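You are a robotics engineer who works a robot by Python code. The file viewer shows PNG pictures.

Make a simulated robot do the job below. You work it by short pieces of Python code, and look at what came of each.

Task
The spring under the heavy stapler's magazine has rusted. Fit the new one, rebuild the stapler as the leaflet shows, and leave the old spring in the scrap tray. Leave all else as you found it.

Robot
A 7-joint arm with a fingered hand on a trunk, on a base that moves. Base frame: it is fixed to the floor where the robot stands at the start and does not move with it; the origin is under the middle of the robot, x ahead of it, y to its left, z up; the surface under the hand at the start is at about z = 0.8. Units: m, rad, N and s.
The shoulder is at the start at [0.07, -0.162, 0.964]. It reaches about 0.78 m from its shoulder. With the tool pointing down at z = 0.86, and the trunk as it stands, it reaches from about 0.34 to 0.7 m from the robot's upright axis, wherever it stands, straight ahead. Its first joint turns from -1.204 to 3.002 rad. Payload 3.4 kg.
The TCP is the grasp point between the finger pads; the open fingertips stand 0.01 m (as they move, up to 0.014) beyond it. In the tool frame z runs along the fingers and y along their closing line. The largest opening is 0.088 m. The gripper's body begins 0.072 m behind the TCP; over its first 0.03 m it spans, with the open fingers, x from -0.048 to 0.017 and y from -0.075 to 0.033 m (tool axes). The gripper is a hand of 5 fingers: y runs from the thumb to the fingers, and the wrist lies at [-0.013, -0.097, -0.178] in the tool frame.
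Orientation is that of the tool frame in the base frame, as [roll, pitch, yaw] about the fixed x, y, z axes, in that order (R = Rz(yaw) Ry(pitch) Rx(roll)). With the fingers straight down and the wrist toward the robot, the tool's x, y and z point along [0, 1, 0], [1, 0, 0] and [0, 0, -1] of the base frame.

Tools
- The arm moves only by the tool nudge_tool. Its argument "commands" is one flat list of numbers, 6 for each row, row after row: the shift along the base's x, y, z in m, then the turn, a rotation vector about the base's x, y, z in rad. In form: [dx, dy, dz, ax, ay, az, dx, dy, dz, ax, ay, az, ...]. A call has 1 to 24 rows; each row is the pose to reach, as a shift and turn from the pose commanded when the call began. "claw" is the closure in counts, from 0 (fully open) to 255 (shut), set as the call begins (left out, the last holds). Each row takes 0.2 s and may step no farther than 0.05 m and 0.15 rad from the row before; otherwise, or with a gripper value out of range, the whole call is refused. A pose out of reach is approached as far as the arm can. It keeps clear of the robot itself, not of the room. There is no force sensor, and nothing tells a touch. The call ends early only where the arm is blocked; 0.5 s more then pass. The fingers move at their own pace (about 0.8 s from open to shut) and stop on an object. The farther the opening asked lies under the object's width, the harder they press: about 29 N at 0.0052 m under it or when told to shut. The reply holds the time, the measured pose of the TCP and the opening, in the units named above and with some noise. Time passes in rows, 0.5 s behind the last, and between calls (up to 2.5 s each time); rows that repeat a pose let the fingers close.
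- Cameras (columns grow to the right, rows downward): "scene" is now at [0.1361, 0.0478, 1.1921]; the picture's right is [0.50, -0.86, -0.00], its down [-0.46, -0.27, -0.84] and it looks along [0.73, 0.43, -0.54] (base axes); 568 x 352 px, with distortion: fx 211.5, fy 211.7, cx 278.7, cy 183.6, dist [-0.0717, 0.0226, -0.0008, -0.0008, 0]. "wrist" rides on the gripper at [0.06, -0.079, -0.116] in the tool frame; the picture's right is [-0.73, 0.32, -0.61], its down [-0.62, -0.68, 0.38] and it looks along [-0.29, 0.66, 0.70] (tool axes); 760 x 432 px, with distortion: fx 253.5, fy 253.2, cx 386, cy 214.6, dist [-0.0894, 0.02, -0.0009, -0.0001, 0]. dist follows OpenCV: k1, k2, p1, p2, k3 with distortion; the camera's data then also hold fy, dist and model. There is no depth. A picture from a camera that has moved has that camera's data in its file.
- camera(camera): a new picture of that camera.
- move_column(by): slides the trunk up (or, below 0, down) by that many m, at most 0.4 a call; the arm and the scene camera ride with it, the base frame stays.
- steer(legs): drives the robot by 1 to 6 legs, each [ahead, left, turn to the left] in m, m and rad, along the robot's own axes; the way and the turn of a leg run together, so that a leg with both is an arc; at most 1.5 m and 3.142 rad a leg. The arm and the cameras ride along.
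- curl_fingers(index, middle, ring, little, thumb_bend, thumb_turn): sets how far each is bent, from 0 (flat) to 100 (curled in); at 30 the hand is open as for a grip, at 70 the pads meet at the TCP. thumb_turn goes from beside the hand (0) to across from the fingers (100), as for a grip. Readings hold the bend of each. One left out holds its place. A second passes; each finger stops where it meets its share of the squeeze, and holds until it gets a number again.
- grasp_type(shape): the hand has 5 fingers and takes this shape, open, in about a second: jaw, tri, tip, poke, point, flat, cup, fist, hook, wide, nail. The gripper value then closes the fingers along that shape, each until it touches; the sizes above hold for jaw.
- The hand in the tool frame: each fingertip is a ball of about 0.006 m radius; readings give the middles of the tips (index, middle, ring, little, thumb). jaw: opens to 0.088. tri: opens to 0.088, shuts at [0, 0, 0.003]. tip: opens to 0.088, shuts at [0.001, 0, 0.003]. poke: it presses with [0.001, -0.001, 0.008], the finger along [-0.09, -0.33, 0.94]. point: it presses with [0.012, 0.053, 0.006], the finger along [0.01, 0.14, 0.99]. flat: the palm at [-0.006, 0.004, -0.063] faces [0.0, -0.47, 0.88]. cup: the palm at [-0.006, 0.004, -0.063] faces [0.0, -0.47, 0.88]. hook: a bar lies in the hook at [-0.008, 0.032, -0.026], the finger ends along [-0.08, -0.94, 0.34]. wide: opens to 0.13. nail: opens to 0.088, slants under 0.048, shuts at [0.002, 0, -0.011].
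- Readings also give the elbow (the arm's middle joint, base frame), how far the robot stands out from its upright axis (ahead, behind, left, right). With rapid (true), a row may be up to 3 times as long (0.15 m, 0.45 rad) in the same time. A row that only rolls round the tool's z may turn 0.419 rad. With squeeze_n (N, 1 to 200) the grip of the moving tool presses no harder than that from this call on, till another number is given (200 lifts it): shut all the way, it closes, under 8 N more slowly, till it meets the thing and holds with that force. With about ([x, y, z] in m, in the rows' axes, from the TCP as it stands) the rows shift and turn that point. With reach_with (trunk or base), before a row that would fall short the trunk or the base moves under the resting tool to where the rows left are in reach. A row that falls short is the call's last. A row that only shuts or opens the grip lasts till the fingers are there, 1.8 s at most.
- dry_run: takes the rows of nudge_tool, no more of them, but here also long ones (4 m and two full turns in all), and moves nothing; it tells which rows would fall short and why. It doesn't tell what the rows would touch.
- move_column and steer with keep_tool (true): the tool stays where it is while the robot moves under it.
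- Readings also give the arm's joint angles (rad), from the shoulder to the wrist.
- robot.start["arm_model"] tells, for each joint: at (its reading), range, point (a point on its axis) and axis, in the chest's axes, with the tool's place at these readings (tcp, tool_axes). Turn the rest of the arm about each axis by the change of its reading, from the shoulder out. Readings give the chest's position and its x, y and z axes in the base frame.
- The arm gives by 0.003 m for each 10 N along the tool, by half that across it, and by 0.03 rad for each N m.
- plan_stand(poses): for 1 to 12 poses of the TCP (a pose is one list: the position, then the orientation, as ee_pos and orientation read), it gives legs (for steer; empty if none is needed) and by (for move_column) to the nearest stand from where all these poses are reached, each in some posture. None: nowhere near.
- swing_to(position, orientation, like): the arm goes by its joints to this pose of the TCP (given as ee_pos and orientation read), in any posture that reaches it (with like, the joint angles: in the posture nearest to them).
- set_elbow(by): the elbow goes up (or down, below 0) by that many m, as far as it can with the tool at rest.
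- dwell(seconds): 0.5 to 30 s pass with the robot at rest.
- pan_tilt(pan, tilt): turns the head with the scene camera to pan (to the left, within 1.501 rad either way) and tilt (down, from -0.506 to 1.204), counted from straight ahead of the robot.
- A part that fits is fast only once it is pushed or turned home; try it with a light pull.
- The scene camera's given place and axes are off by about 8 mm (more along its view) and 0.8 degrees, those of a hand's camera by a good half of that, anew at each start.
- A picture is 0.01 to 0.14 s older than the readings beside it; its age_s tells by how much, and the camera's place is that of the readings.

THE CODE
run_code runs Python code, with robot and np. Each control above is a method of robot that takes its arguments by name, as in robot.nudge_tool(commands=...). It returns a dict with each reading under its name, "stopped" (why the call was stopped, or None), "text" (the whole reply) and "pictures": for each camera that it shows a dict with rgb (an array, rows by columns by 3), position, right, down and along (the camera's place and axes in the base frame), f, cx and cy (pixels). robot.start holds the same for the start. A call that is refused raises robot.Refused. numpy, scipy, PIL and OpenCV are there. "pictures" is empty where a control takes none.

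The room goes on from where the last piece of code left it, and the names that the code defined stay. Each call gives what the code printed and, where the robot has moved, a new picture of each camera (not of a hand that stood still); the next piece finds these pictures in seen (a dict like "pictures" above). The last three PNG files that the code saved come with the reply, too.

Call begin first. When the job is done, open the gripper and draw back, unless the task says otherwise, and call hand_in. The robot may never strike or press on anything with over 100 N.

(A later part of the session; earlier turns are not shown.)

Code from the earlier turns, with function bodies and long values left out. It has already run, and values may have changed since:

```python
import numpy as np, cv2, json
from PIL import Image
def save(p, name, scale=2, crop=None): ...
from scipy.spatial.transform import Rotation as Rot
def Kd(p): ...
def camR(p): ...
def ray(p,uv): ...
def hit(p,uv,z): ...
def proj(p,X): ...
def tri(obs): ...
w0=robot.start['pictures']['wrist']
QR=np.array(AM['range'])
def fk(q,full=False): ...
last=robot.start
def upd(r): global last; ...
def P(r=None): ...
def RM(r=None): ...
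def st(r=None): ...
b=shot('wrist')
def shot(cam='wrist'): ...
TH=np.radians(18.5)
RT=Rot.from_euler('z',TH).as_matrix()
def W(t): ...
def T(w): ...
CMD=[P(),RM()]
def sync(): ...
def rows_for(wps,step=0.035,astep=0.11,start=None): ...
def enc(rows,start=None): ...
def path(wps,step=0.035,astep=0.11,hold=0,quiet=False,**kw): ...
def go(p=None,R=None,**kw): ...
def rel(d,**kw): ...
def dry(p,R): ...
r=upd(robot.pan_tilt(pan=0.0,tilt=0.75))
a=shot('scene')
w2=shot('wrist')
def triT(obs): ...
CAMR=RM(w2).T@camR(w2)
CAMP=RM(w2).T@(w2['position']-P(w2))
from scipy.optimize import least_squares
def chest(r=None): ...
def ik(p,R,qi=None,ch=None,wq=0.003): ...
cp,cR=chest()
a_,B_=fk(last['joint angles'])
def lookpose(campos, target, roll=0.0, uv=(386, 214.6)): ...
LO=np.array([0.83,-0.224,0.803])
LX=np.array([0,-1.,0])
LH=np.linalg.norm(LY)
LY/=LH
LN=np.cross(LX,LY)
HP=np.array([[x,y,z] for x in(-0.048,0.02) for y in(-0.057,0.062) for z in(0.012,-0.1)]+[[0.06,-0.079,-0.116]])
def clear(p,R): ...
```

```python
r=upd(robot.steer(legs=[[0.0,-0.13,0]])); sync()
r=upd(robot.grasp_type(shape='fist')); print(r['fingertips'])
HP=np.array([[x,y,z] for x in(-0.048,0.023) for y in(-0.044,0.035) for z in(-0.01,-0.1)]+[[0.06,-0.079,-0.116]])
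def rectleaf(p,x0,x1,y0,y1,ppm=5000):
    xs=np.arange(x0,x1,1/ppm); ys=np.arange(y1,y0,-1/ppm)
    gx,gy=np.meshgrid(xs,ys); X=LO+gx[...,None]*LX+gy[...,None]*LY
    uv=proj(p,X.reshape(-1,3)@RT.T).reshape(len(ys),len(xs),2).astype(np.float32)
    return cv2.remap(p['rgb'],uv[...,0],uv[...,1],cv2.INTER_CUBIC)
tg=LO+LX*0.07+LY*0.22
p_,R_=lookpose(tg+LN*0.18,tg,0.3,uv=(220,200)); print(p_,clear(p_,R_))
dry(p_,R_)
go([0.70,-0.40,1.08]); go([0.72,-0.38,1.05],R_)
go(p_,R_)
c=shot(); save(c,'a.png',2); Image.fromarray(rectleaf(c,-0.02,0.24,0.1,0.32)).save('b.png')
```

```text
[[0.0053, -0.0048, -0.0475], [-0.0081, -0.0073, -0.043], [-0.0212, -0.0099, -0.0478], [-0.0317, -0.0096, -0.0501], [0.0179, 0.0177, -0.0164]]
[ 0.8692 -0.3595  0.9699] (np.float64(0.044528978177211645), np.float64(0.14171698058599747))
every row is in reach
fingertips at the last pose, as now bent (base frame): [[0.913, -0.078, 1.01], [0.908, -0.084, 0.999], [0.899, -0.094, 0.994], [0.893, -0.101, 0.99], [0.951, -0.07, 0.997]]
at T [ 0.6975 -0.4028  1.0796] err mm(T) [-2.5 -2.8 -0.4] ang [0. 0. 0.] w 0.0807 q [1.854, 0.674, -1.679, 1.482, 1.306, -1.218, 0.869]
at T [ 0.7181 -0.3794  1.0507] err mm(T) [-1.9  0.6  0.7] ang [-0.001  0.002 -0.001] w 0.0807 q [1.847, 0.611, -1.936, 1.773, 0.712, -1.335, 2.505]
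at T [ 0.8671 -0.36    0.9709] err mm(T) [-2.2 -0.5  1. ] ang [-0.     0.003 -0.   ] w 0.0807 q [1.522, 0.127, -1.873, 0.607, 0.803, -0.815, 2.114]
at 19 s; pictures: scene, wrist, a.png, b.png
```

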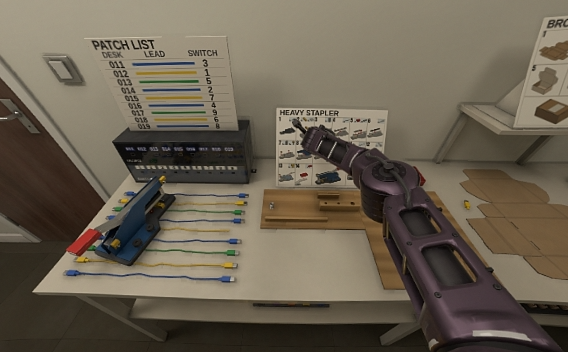

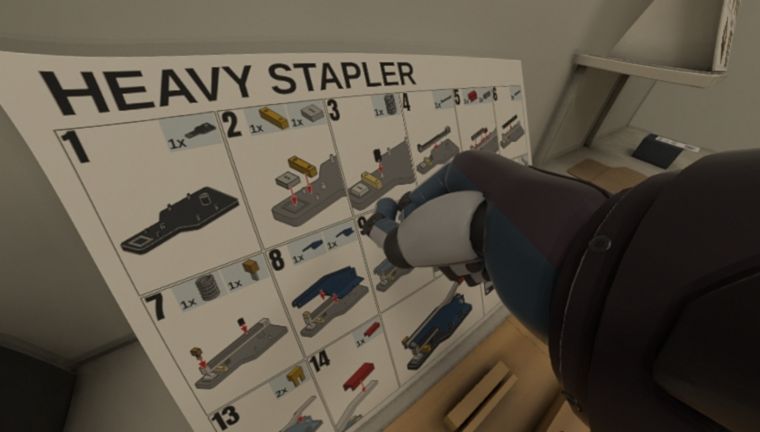

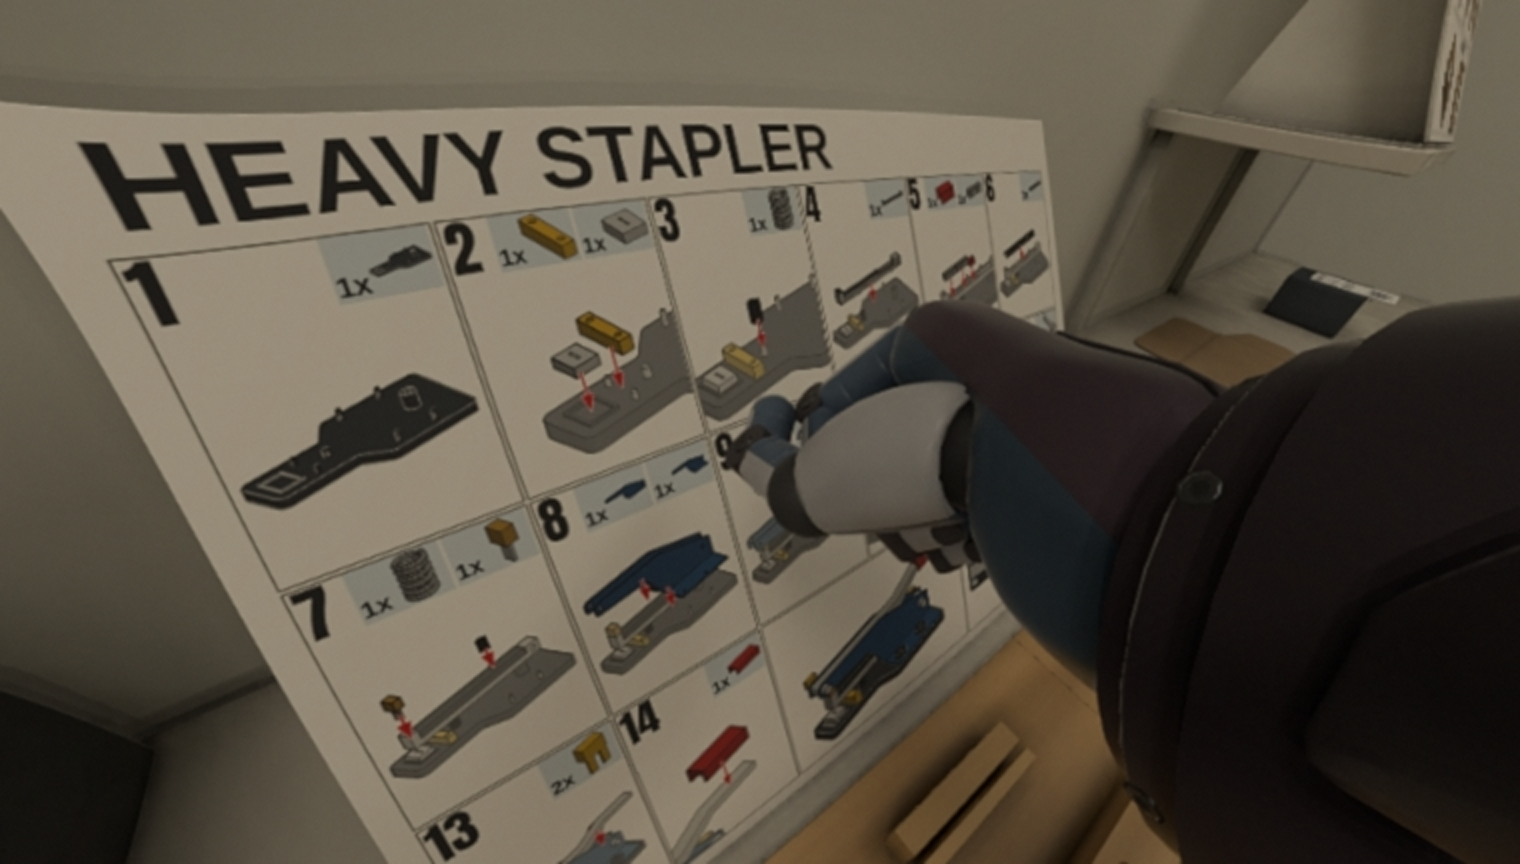

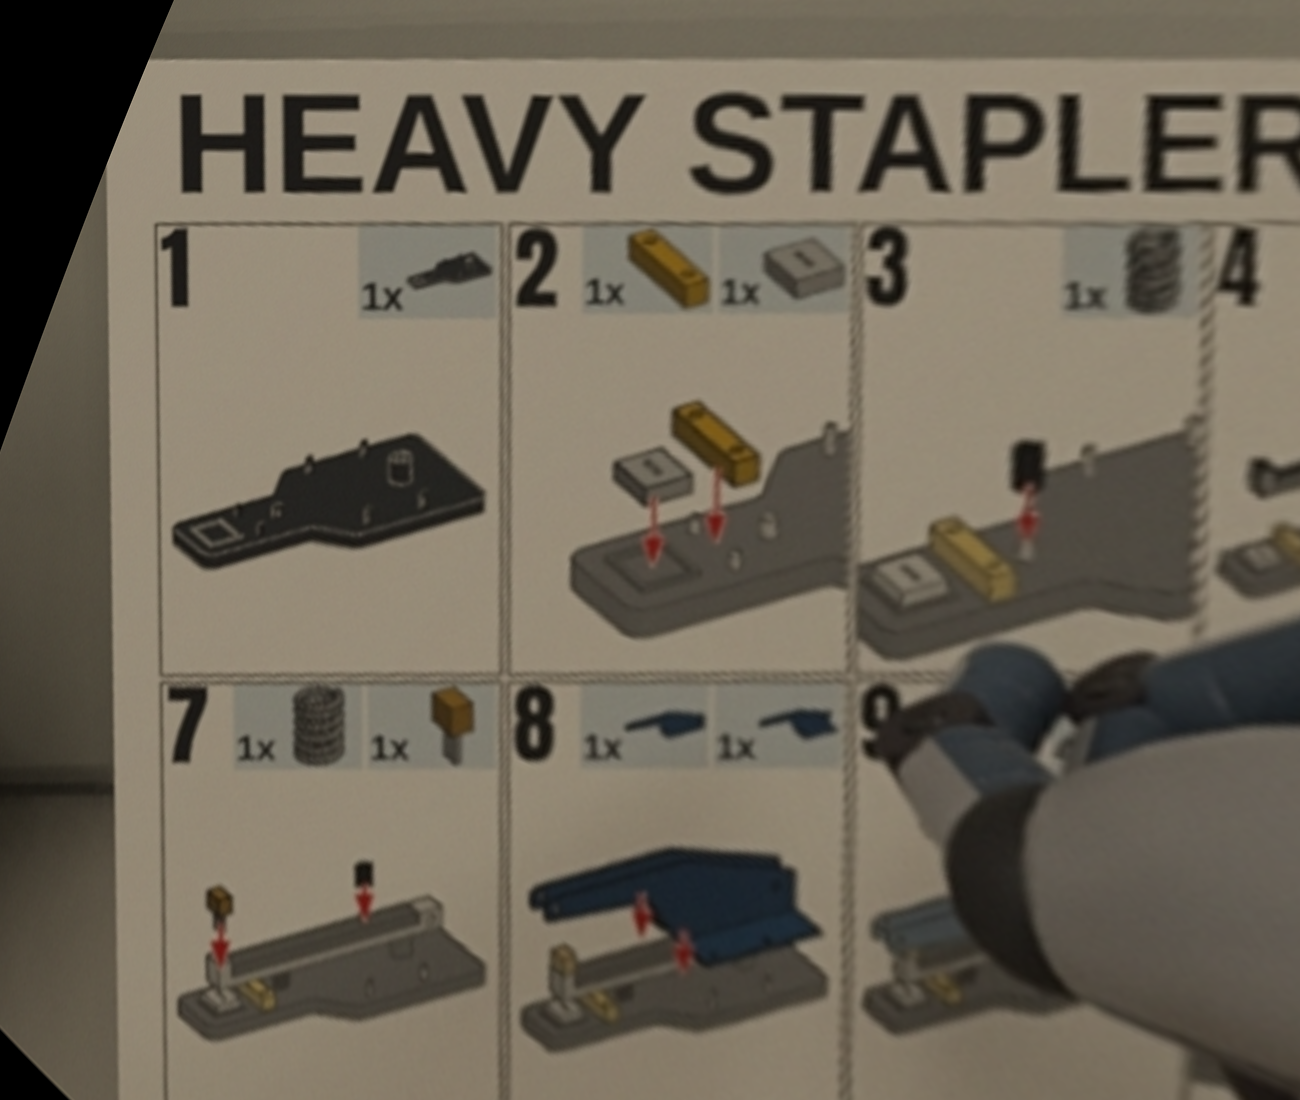

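```python
def enh(im,g=1.45): return np.clip(im.astype(float)*np.array([1,1.06,1.2])*g,0,255).astype(np.uint8)
LV={}
for k,(lx,ly) in enumerate([(0.11,0.2),(0.19,0.2),(0.26,0.2),(0.33,0.2),(0.39,0.2)]):
    tg=LO+LX*lx+LY*ly
    p_,R_=lookpose(tg+LN*0.16,tg,0.3,uv=(220,200)); print(p_,clear(p_,R_))
    r=go(p_,R_)
    if r['stopped']: break
    LV[k]=shot()
Image.fromarray(enh(rectleaf(LV[1],0.13,0.29,0.085,0.275,7000))).save('a.png')
if 3 in LV: Image.fromarray(enh(rectleaf(LV[3],0.26,0.42,0.085,0.275,7000))).save('b.png')
```

```text
[ 0.8758 -0.3995  0.9424] (np.float64(0.024528978177211582), np.float64(0.11420471359627637))
at T [ 0.8735 -0.3993  0.9438] err mm(T) [-2.3  0.2  1.4] ang [-0.     0.003 -0.   ] w 0.0807 q [1.454, 0.147, -1.85, 0.489, 0.805, -0.693, 2.046]
[ 0.8758 -0.4795  0.9424] (np.float64(0.024528978177211582), np.float64(0.11420471359627637))
at T [ 0.8725 -0.478   0.9431] err mm(T) [-3.3  1.5  0.7] ang [-0.001  0.002 -0.001] w 0.0807 q [1.436, 0.279, -1.78, 0.464, 0.859, -0.583, 1.874]
[ 0.8758 -0.5495  0.9424] (np.float64(0.024528978177211582), np.float64(0.11420471359627637))
at T [ 0.8731 -0.5282  0.9455] err mm(T) [-2.7 21.3  3.1] ang [-0.     0.003 -0.   ] w 0.0807 q [1.401, 0.234, -1.649, 0.161, 1.121, -0.45, 1.433]
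[ 0.8758 -0.6195  0.9424] (np.float64(0.024528978177211582), np.float64(0.11420471359627637))
at T [ 0.8721 -0.5352  0.9432] err mm(T) [-3.7 84.3  0.8] ang [-0.001  0.002 -0.001] w 0.0807 q [1.398, 0.241, -1.635, 0.152, 1.133, -0.443, 1.403]
[ 0.8758 -0.6795  0.9424] (np.float64(0.024528978177211582), np.float64(0.11420471359627637))
at T [ 0.8698 -0.5455  0.9431] err mm(T) [ -6.  134.    0.7] ang [-0.     0.003 -0.   ] w 0.0807 q [1.393, 0.257, -1.614, 0.147, 1.15, -0.433, 1.361]
at 23 s; pictures: scene, wrist, a.png, b.png
```

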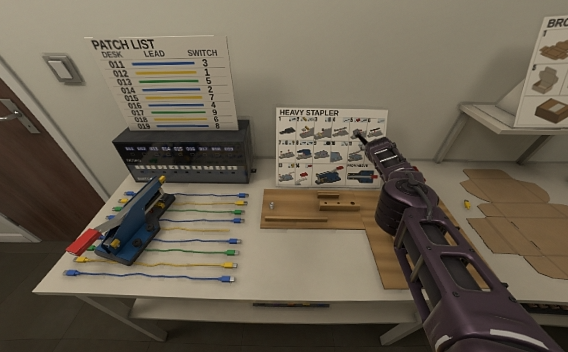

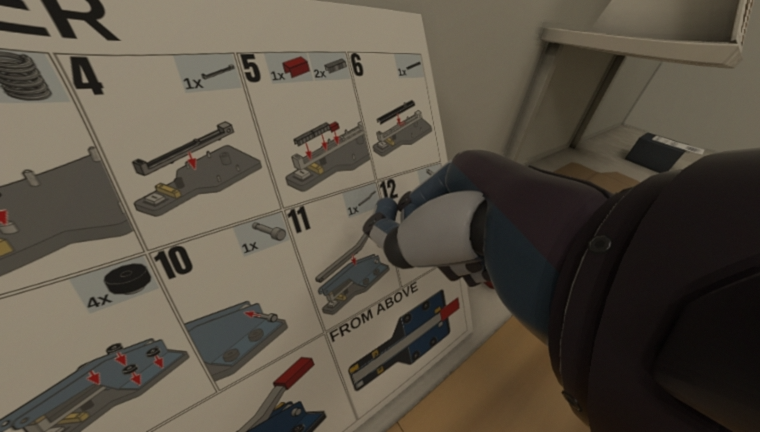

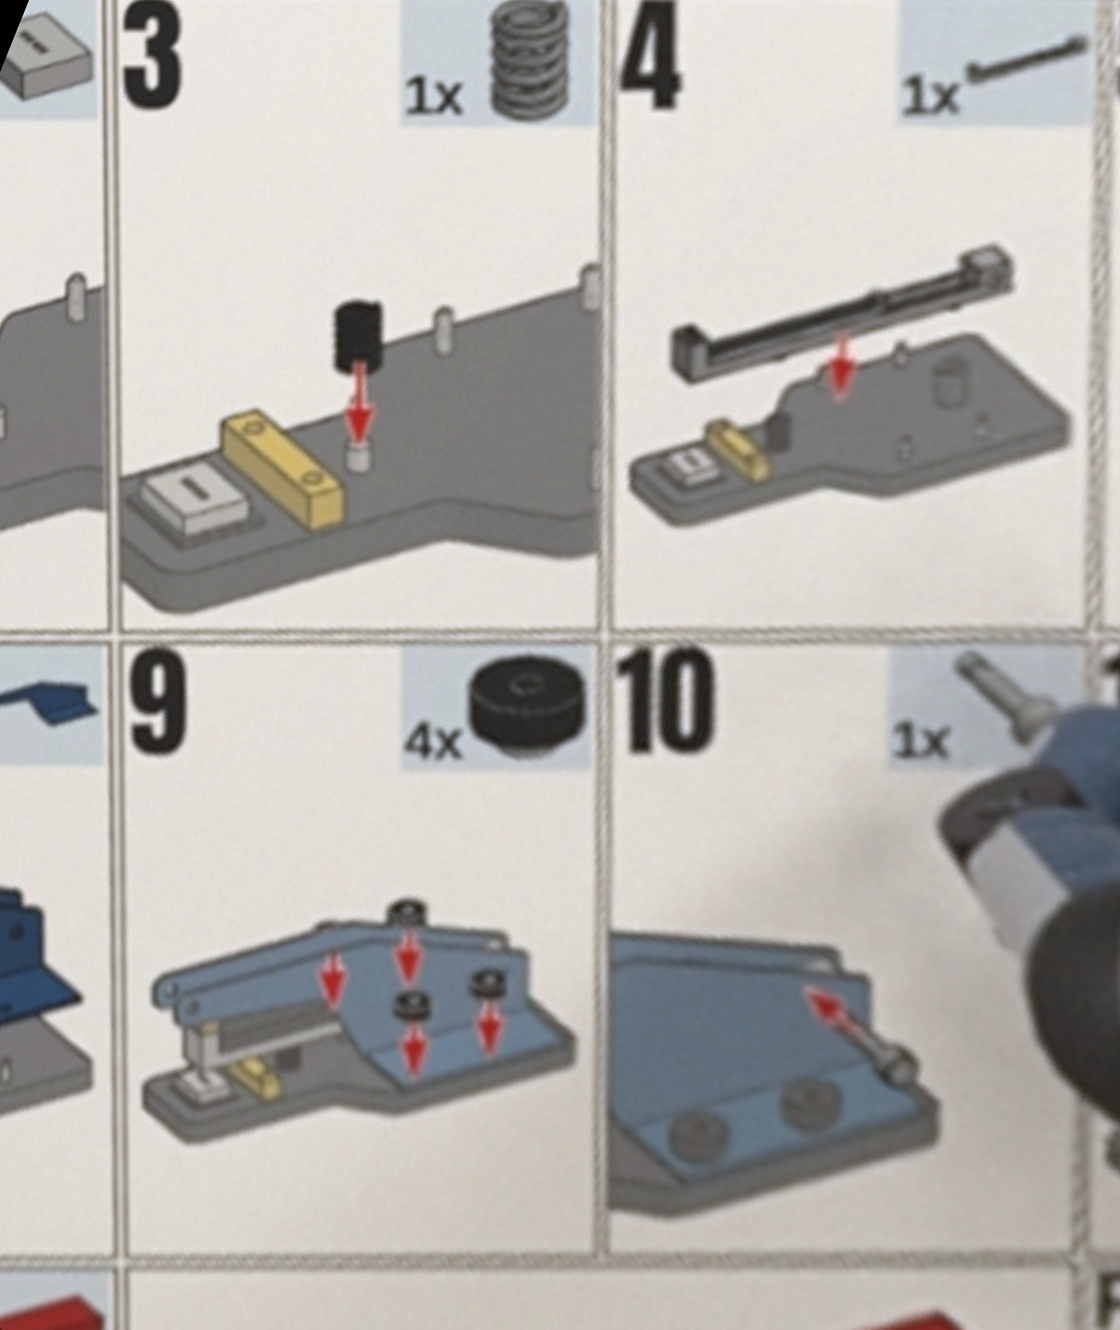

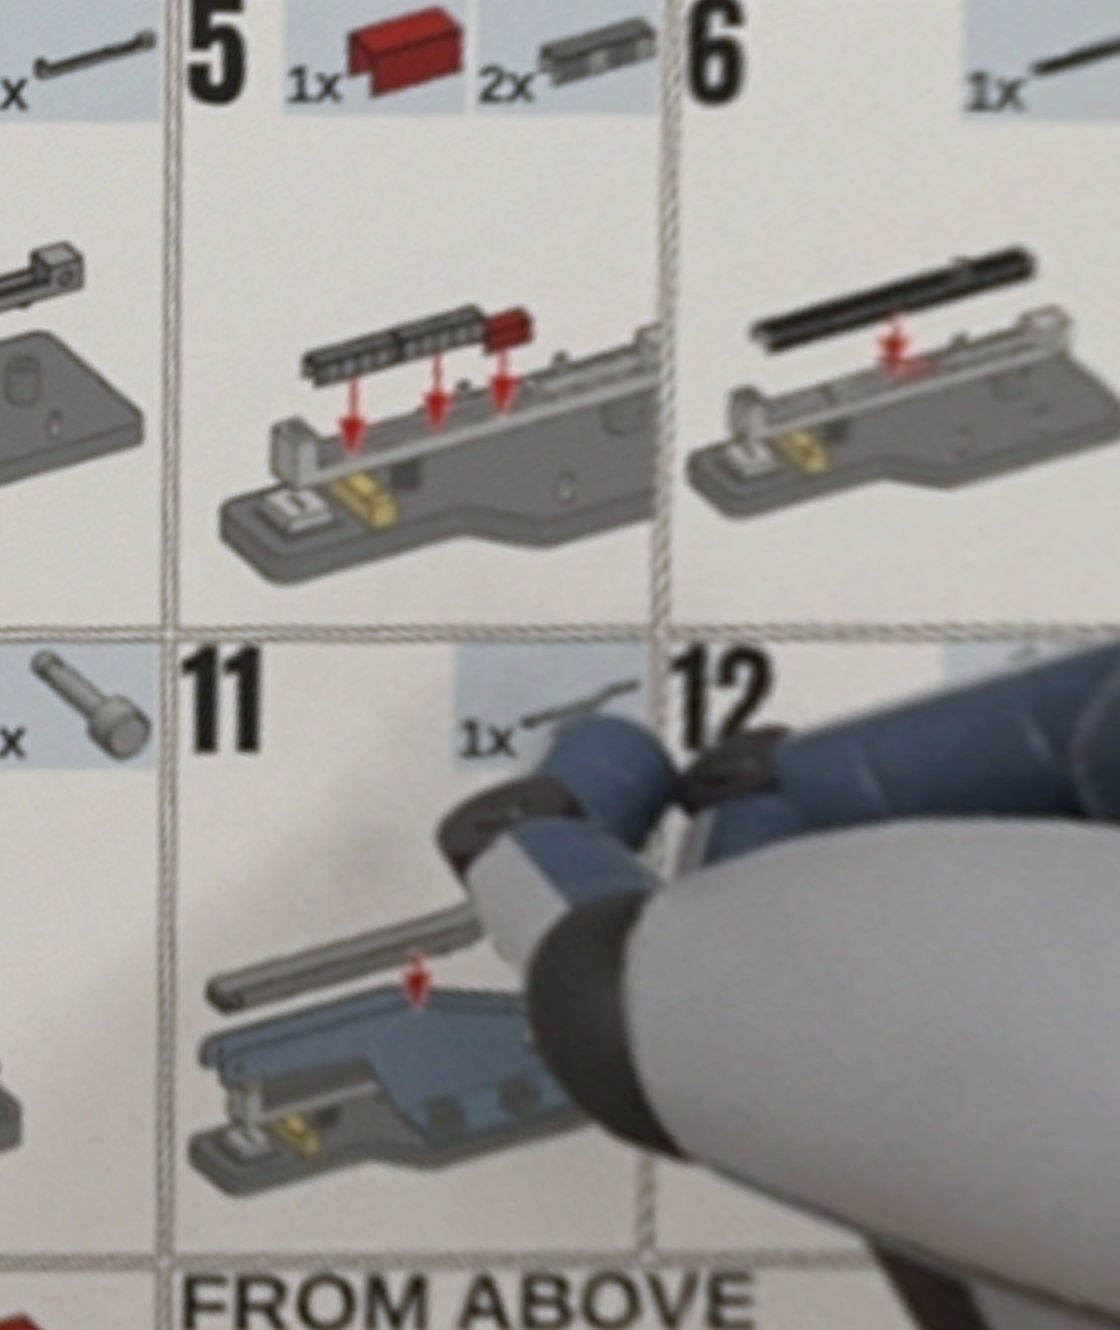

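```python
print(last['text'])
sync()
rel([-0.06,0,0.03])
r=upd(robot.steer(legs=[[0.0,-0.15,0]])); sync(); st()
```

```text
time_s: 23.3
ee_pos: [0.9979, -0.2413, 0.9431]
orientation: [2.947, -0.649, 1.058]
grip_width: 0.0807
shape: fist
bend: [100.0, 100.0, 100.0, 100.0, 86.0, 85.0]
fingertips: [[0.0045, -0.0047, -0.0491], [-0.0076, -0.0055, -0.0494], [-0.0206, -0.0077, -0.0537], [-0.0312, -0.0087, -0.0555], [0.0162, 0.0148, -0.0167]]
joint angles: [1.393, 0.257, -1.614, 0.147, 1.15, -0.433, 1.361]
elbow: [0.5747, -0.2937, 1.1029]
out of reach, approached as far as the arm can: row 1 (row 1: the arm is stretched; short by 0.02 m and 0.0 rad)
joints allow a turn about the tool's z of: [0.0, 0.0]
trunk travel left (down, up): [-0.647, 0.293]
robot x, y, heading: [0.1569, -0.2113, 0.326]
stands out: [0.809, 0.261, 0.261, 0.359]
chest position: [0.1571, -0.213, 1.1607]
chest axes: [[0.9476, 0.3193, -0.0014], [-0.3193, 0.9476, 0.0014], [0.0018, -0.0009, 1.0]]
head pan, tilt: [0.002, 0.749]
at T [ 0.8127 -0.5471  0.9732] err mm(T) [ 2.9 -1.7  0.1] ang [ 0.001 -0.001 -0.011] w 0.0807 q [1.625, 0.7, -1.962, 1.136, 0.7, -0.721, 2.187]
t 26.4 pos [0.9912, -0.404, 0.9728] ori [2.949, -0.649, 1.05] w 0.0807 q [1.627, 0.703, -1.962, 1.141, 0.702, -0.721, 2.183] base [0.2044, -0.354, 0.327] chest z 1.1595 stopped None
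at 26 s; pictures: scene, wrist
```

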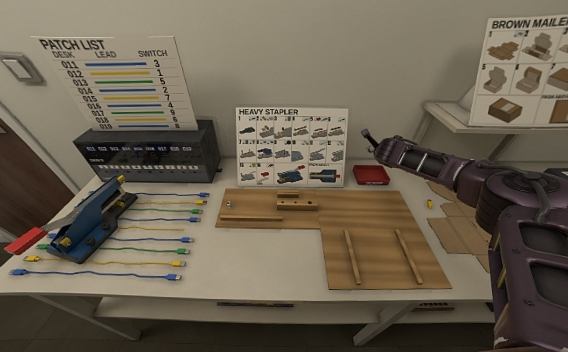

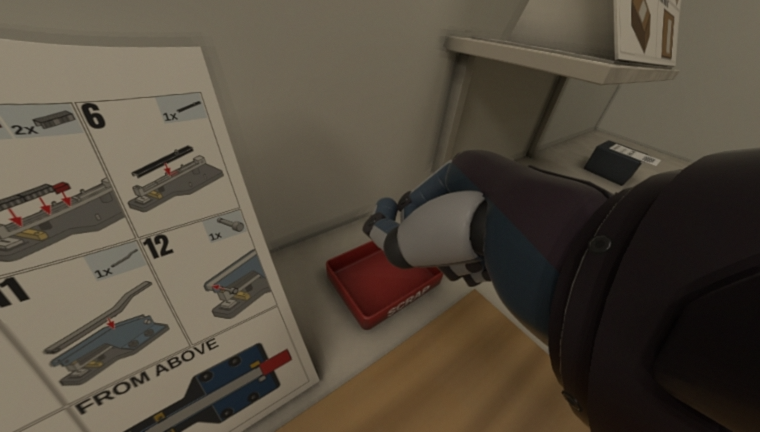

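```python
def path(wps,step=0.035,astep=0.11,hold=0,quiet=False,**kw):
    rows=rows_for(wps,step,astep); rows+= [rows[-1]]*hold
    for i in range(0,len(rows),24):
        ch=rows[i:i+24]
        r=upd(robot.nudge_tool(commands=enc(ch),**kw))
        kw.pop('claw',None)
        short=[l for l in r['text'].split('\n') if 'out of reach' in l or 'short by' in l]
        if r['stopped'] or short:
            print('STOPPED:',r['stopped'],short,'at T',T(P()),'q',r['joint angles']); sync(); r['stopped']=r['stopped'] or 'short'
            raise RuntimeError('move stopped')
        CMD[0],CMD[1]=ch[-1]
    e=P()-CMD[0]; ea=Rot.from_matrix(RM()@CMD[1].T).as_rotvec()
    if not quiet: print('at T',T(P()),'err mm(T)',np.round(T(e)*1000,1),'ang',np.round(T(ea),3),'w',r['grip_width'],'q',r['joint angles'])
    return r
for k,(lx,ly,ro) in {5:(0.33,0.2,0.3),6:(0.37,0.135,0.0),7:(0.34,0.075,-0.3),8:(0.21,0.075,-0.3)}.items():
    tg=LO+LX*lx+LY*ly
    p_,R_=lookpose(tg+LN*0.16+(np.array([0,0,0.02]) if ly<0.1 else 0),tg,ro,uv=(220,230)); print(p_,clear(p_,R_))
    if min(clear(p_,R_))<0.018 or clear(p_,R_)[1]<0.045: print('skip'); continue
    r=go(p_,R_)
    LV[k]=shot()
Image.fromarray(enh(rectleaf(LV[5],0.27,0.42,0.18,0.275,9000))).save('a.png')
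Image.fromarray(enh(rectleaf(LV[6],0.27,0.42,0.085,0.185,9000))).save('b.png')
```

```text
[ 0.8855 -0.6247  0.9529] (np.float64(0.025922469209679746), np.float64(0.11901548670751672))
at T [ 0.8848 -0.6245  0.9535] err mm(T) [-0.8  0.2  0.6] ang [ 0.001 -0.002  0.003] w 0.0807 q [1.443, 0.253, -1.88, 0.454, 0.709, -0.538, 2.098]
[ 0.8634 -0.6743  0.917 ] (np.float64(0.02592246920967957), np.float64(0.08365942020675288))
at T [ 0.8626 -0.6724  0.9167] err mm(T) [-0.8  2.  -0.3] ang [ 0.001 -0.003  0.006] w 0.0807 q [1.422, 0.419, -2.03, 0.648, 0.335, -0.449, 2.295]
[ 0.838  -0.6468  0.8961] (np.float64(0.03245318170250559), np.float64(0.07306106332447315))
at T [ 0.8383 -0.6443  0.8953] err mm(T) [ 0.3  2.5 -0.8] ang [-0.001  0.001  0.002] w 0.0807 q [1.471, 0.466, -2.119, 0.885, 0.274, -0.545, 2.133]
[ 0.838  -0.5168  0.8961] (np.float64(0.03245318170250559), np.float64(0.07306106332447315))
at T [ 0.8379 -0.5177  0.8958] err mm(T) [-0.1 -1.  -0.3] ang [0.001 0.002 0.003] w 0.0807 q [1.461, 0.225, -2.1, 0.873, 0.375, -0.761, 2.108]
at 31 s; pictures: scene, wrist, a.png, b.png
```

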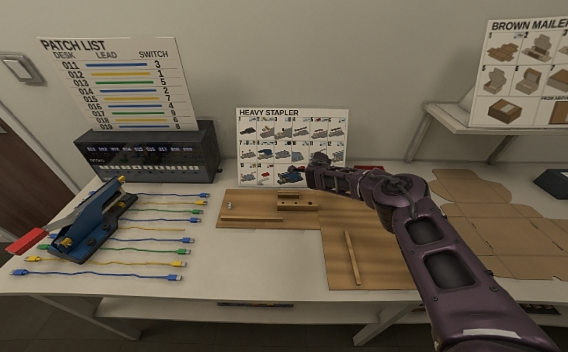

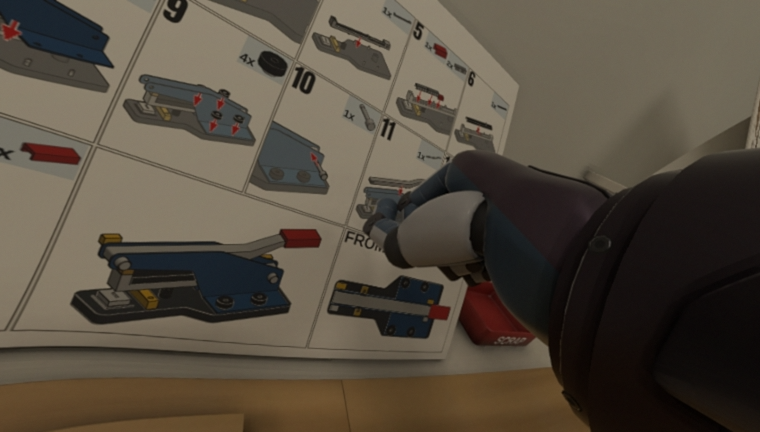

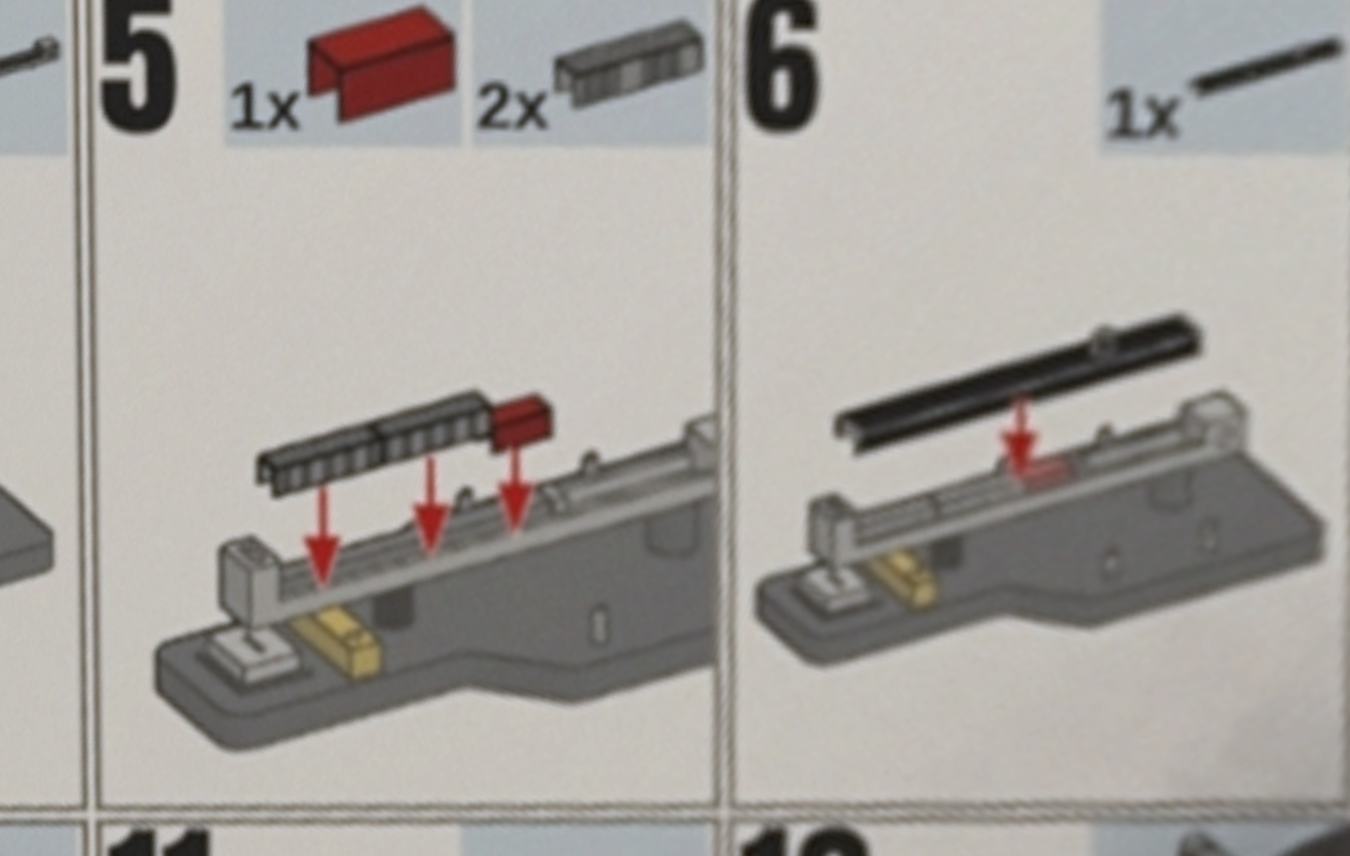

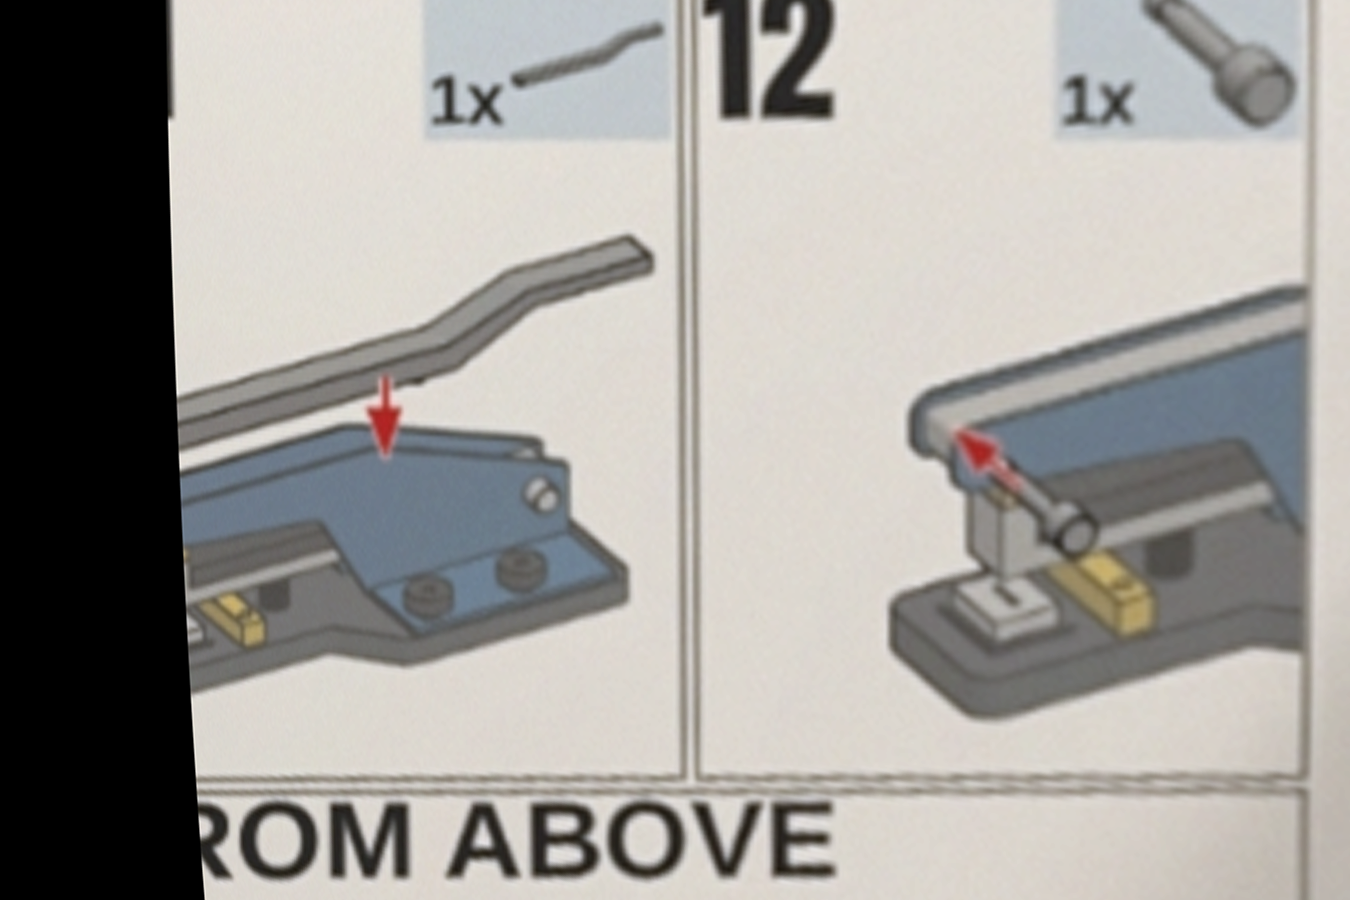

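```python
Image.fromarray(enh(rectleaf(LV[7],0.27,0.42,0.0,0.095,9000))).save('a.png')
Image.fromarray(enh(rectleaf(LV[8],0.13,0.29,0.0,0.095,9000))).save('b.png')
for k,(lx,ly,ro) in {9:(0.085,0.075,-0.3),10:(0.085,0.14,0.0)}.items():
    tg=LO+LX*lx+LY*ly
    p_,R_=lookpose(tg+LN*0.16+(np.array([0,0,0.02]) if ly<0.1 else 0),tg,ro,uv=(220,230)); print(p_,clear(p_,R_))
    r=go(p_,R_)
    LV[k]=shot()
Image.fromarray(enh(rectleaf(LV[9],0.0,0.15,0.0,0.095,9000))).save('c.png')
```

```text
[ 0.838  -0.3918  0.8961] (np.float64(0.03245318170250559), np.float64(0.07306106332447315))
at T [ 0.8385 -0.39    0.8949] err mm(T) [ 0.4  1.8 -1.2] ang [ 0.    -0.     0.004] w 0.0807 q [1.332, -0.178, -1.925, 0.387, 0.44, -0.756, 1.878]
[ 0.8661 -0.3893  0.9213] (np.float64(0.025922469209679593), np.float64(0.08791884949371576))
STOPPED: None ['out of reach, approached as far as the arm can: row 1 (row 1: the arm is stretched; short by 0.007 m and 0.052 rad)'] at T [ 0.8429 -0.3901  0.8995] q [1.281, -0.304, -1.782, 0.091, 0.377, -0.625, 1.796]
Traceback (most recent call last):
  File "code12", line 7, in <module>
    r=go(p_,R_)
  File "code5", line 34, in go
    return path([(CMD[0] if p is None else W(p), CMD[1] if R is None else RT@R)],**kw)
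  File "code11", line 11, in path
    raise RuntimeError('move stopped')
RuntimeError: move stopped
at 33 s; pictures: scene, wrist, a.png, b.png
```

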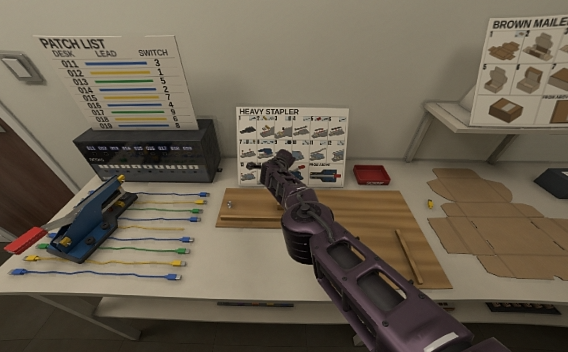

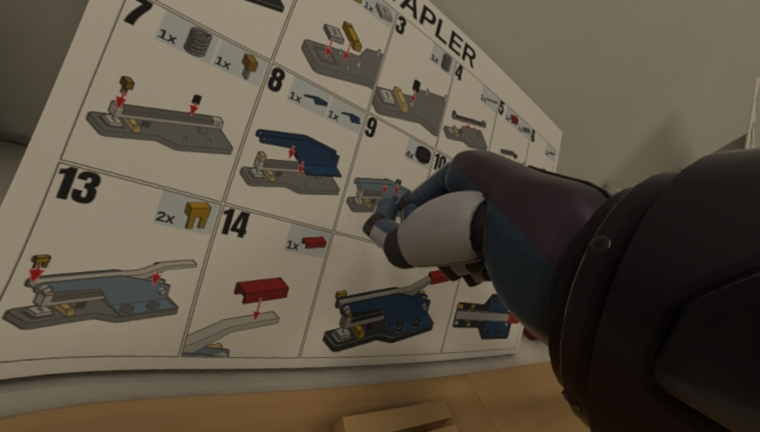

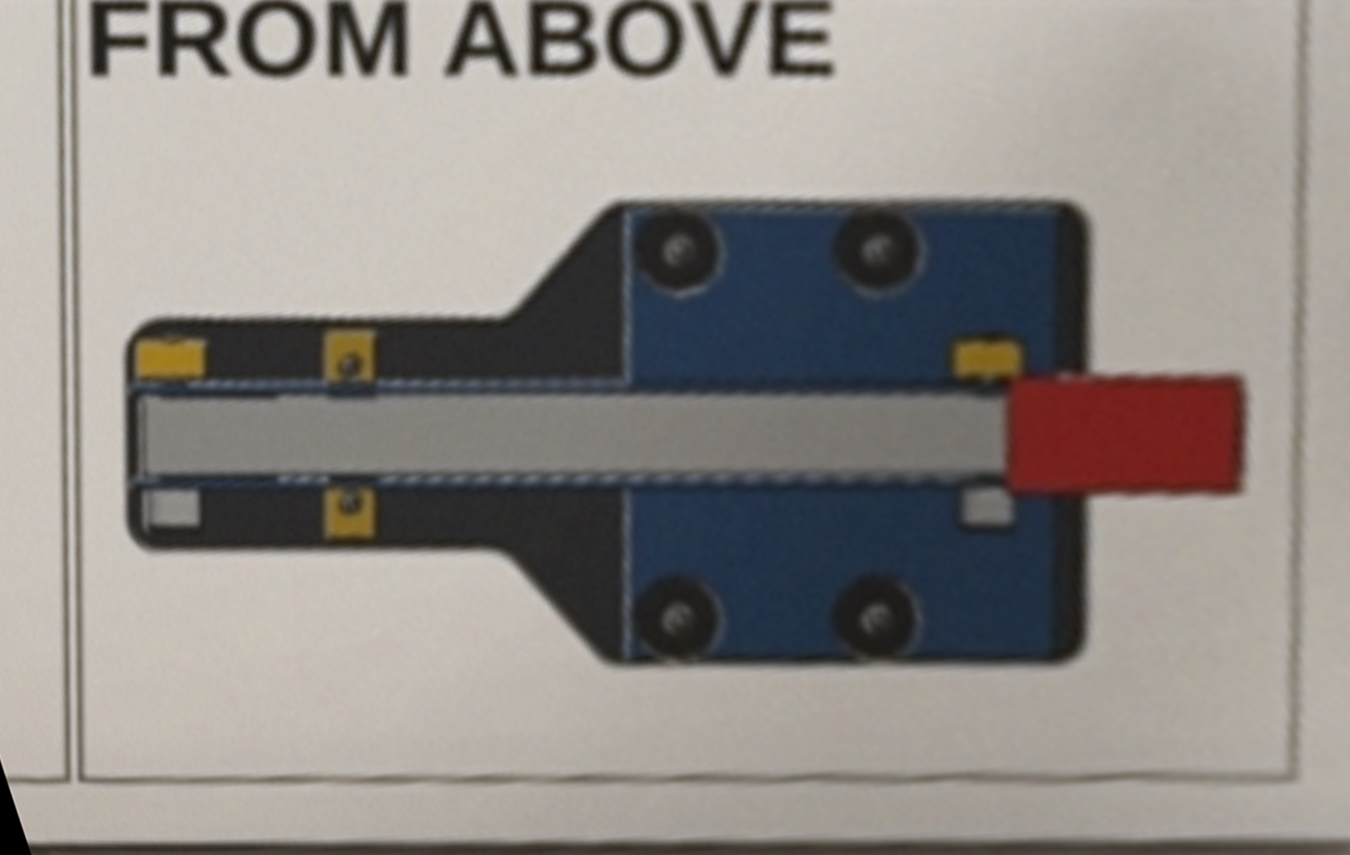

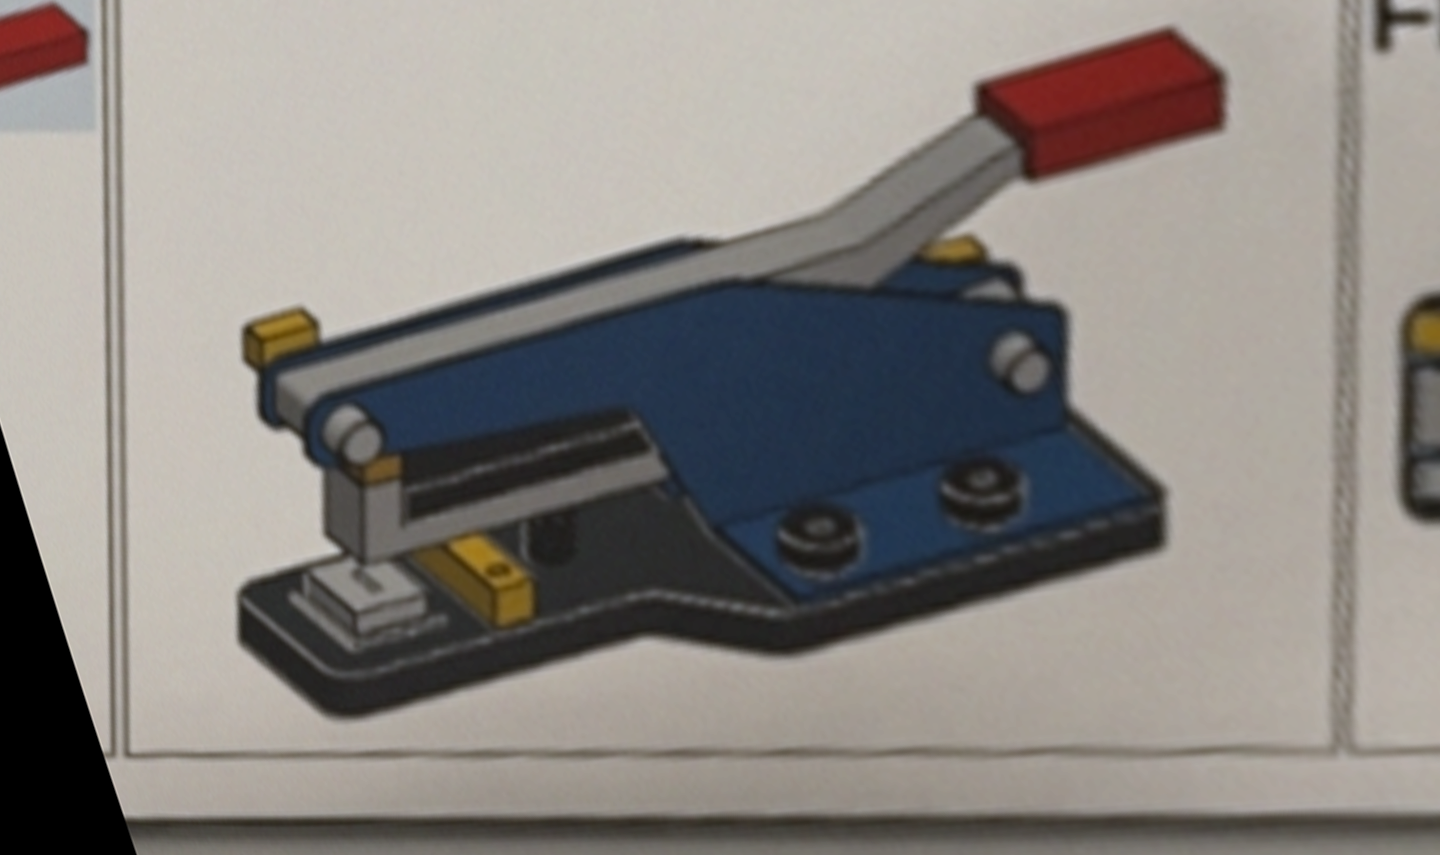

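```python
Image.fromarray(enh(rectleaf(LV[10],0.0,0.15,0.085,0.185,9000))).save('a.png')
Image.fromarray(enh(rectleaf(LV[8],0.135,0.285,0.085,0.185,9000))).save('b.png')
Image.fromarray(enh(rectleaf(c,0.0,0.15,0.18,0.275,9000))).save('c.png')
```

```text
Traceback (most recent call last):
  File "code13", line 2, in <module>
    Image.fromarray(enh(rectleaf(LV[10],0.0,0.15,0.085,0.185,9000))).save('a.png')
                                 ~~^^^^
KeyError: 10
at 33 s; pictures: none, as the robot has not moved
```

```python
LV[10]=shot()
Image.fromarray(enh(rectleaf(LV[10],0.0,0.15,0.085,0.185,9000))).save('a.png')
Image.fromarray(enh(rectleaf(LV[9],0.0,0.15,0.0,0.095,9000))).save('b.png')
Image.fromarray(enh(rectleaf(LV[0],0.0,0.15,0.18,0.275,9000))).save('c.png')
```

```text
at 33 s; pictures: a.png, b.png, c.png
```

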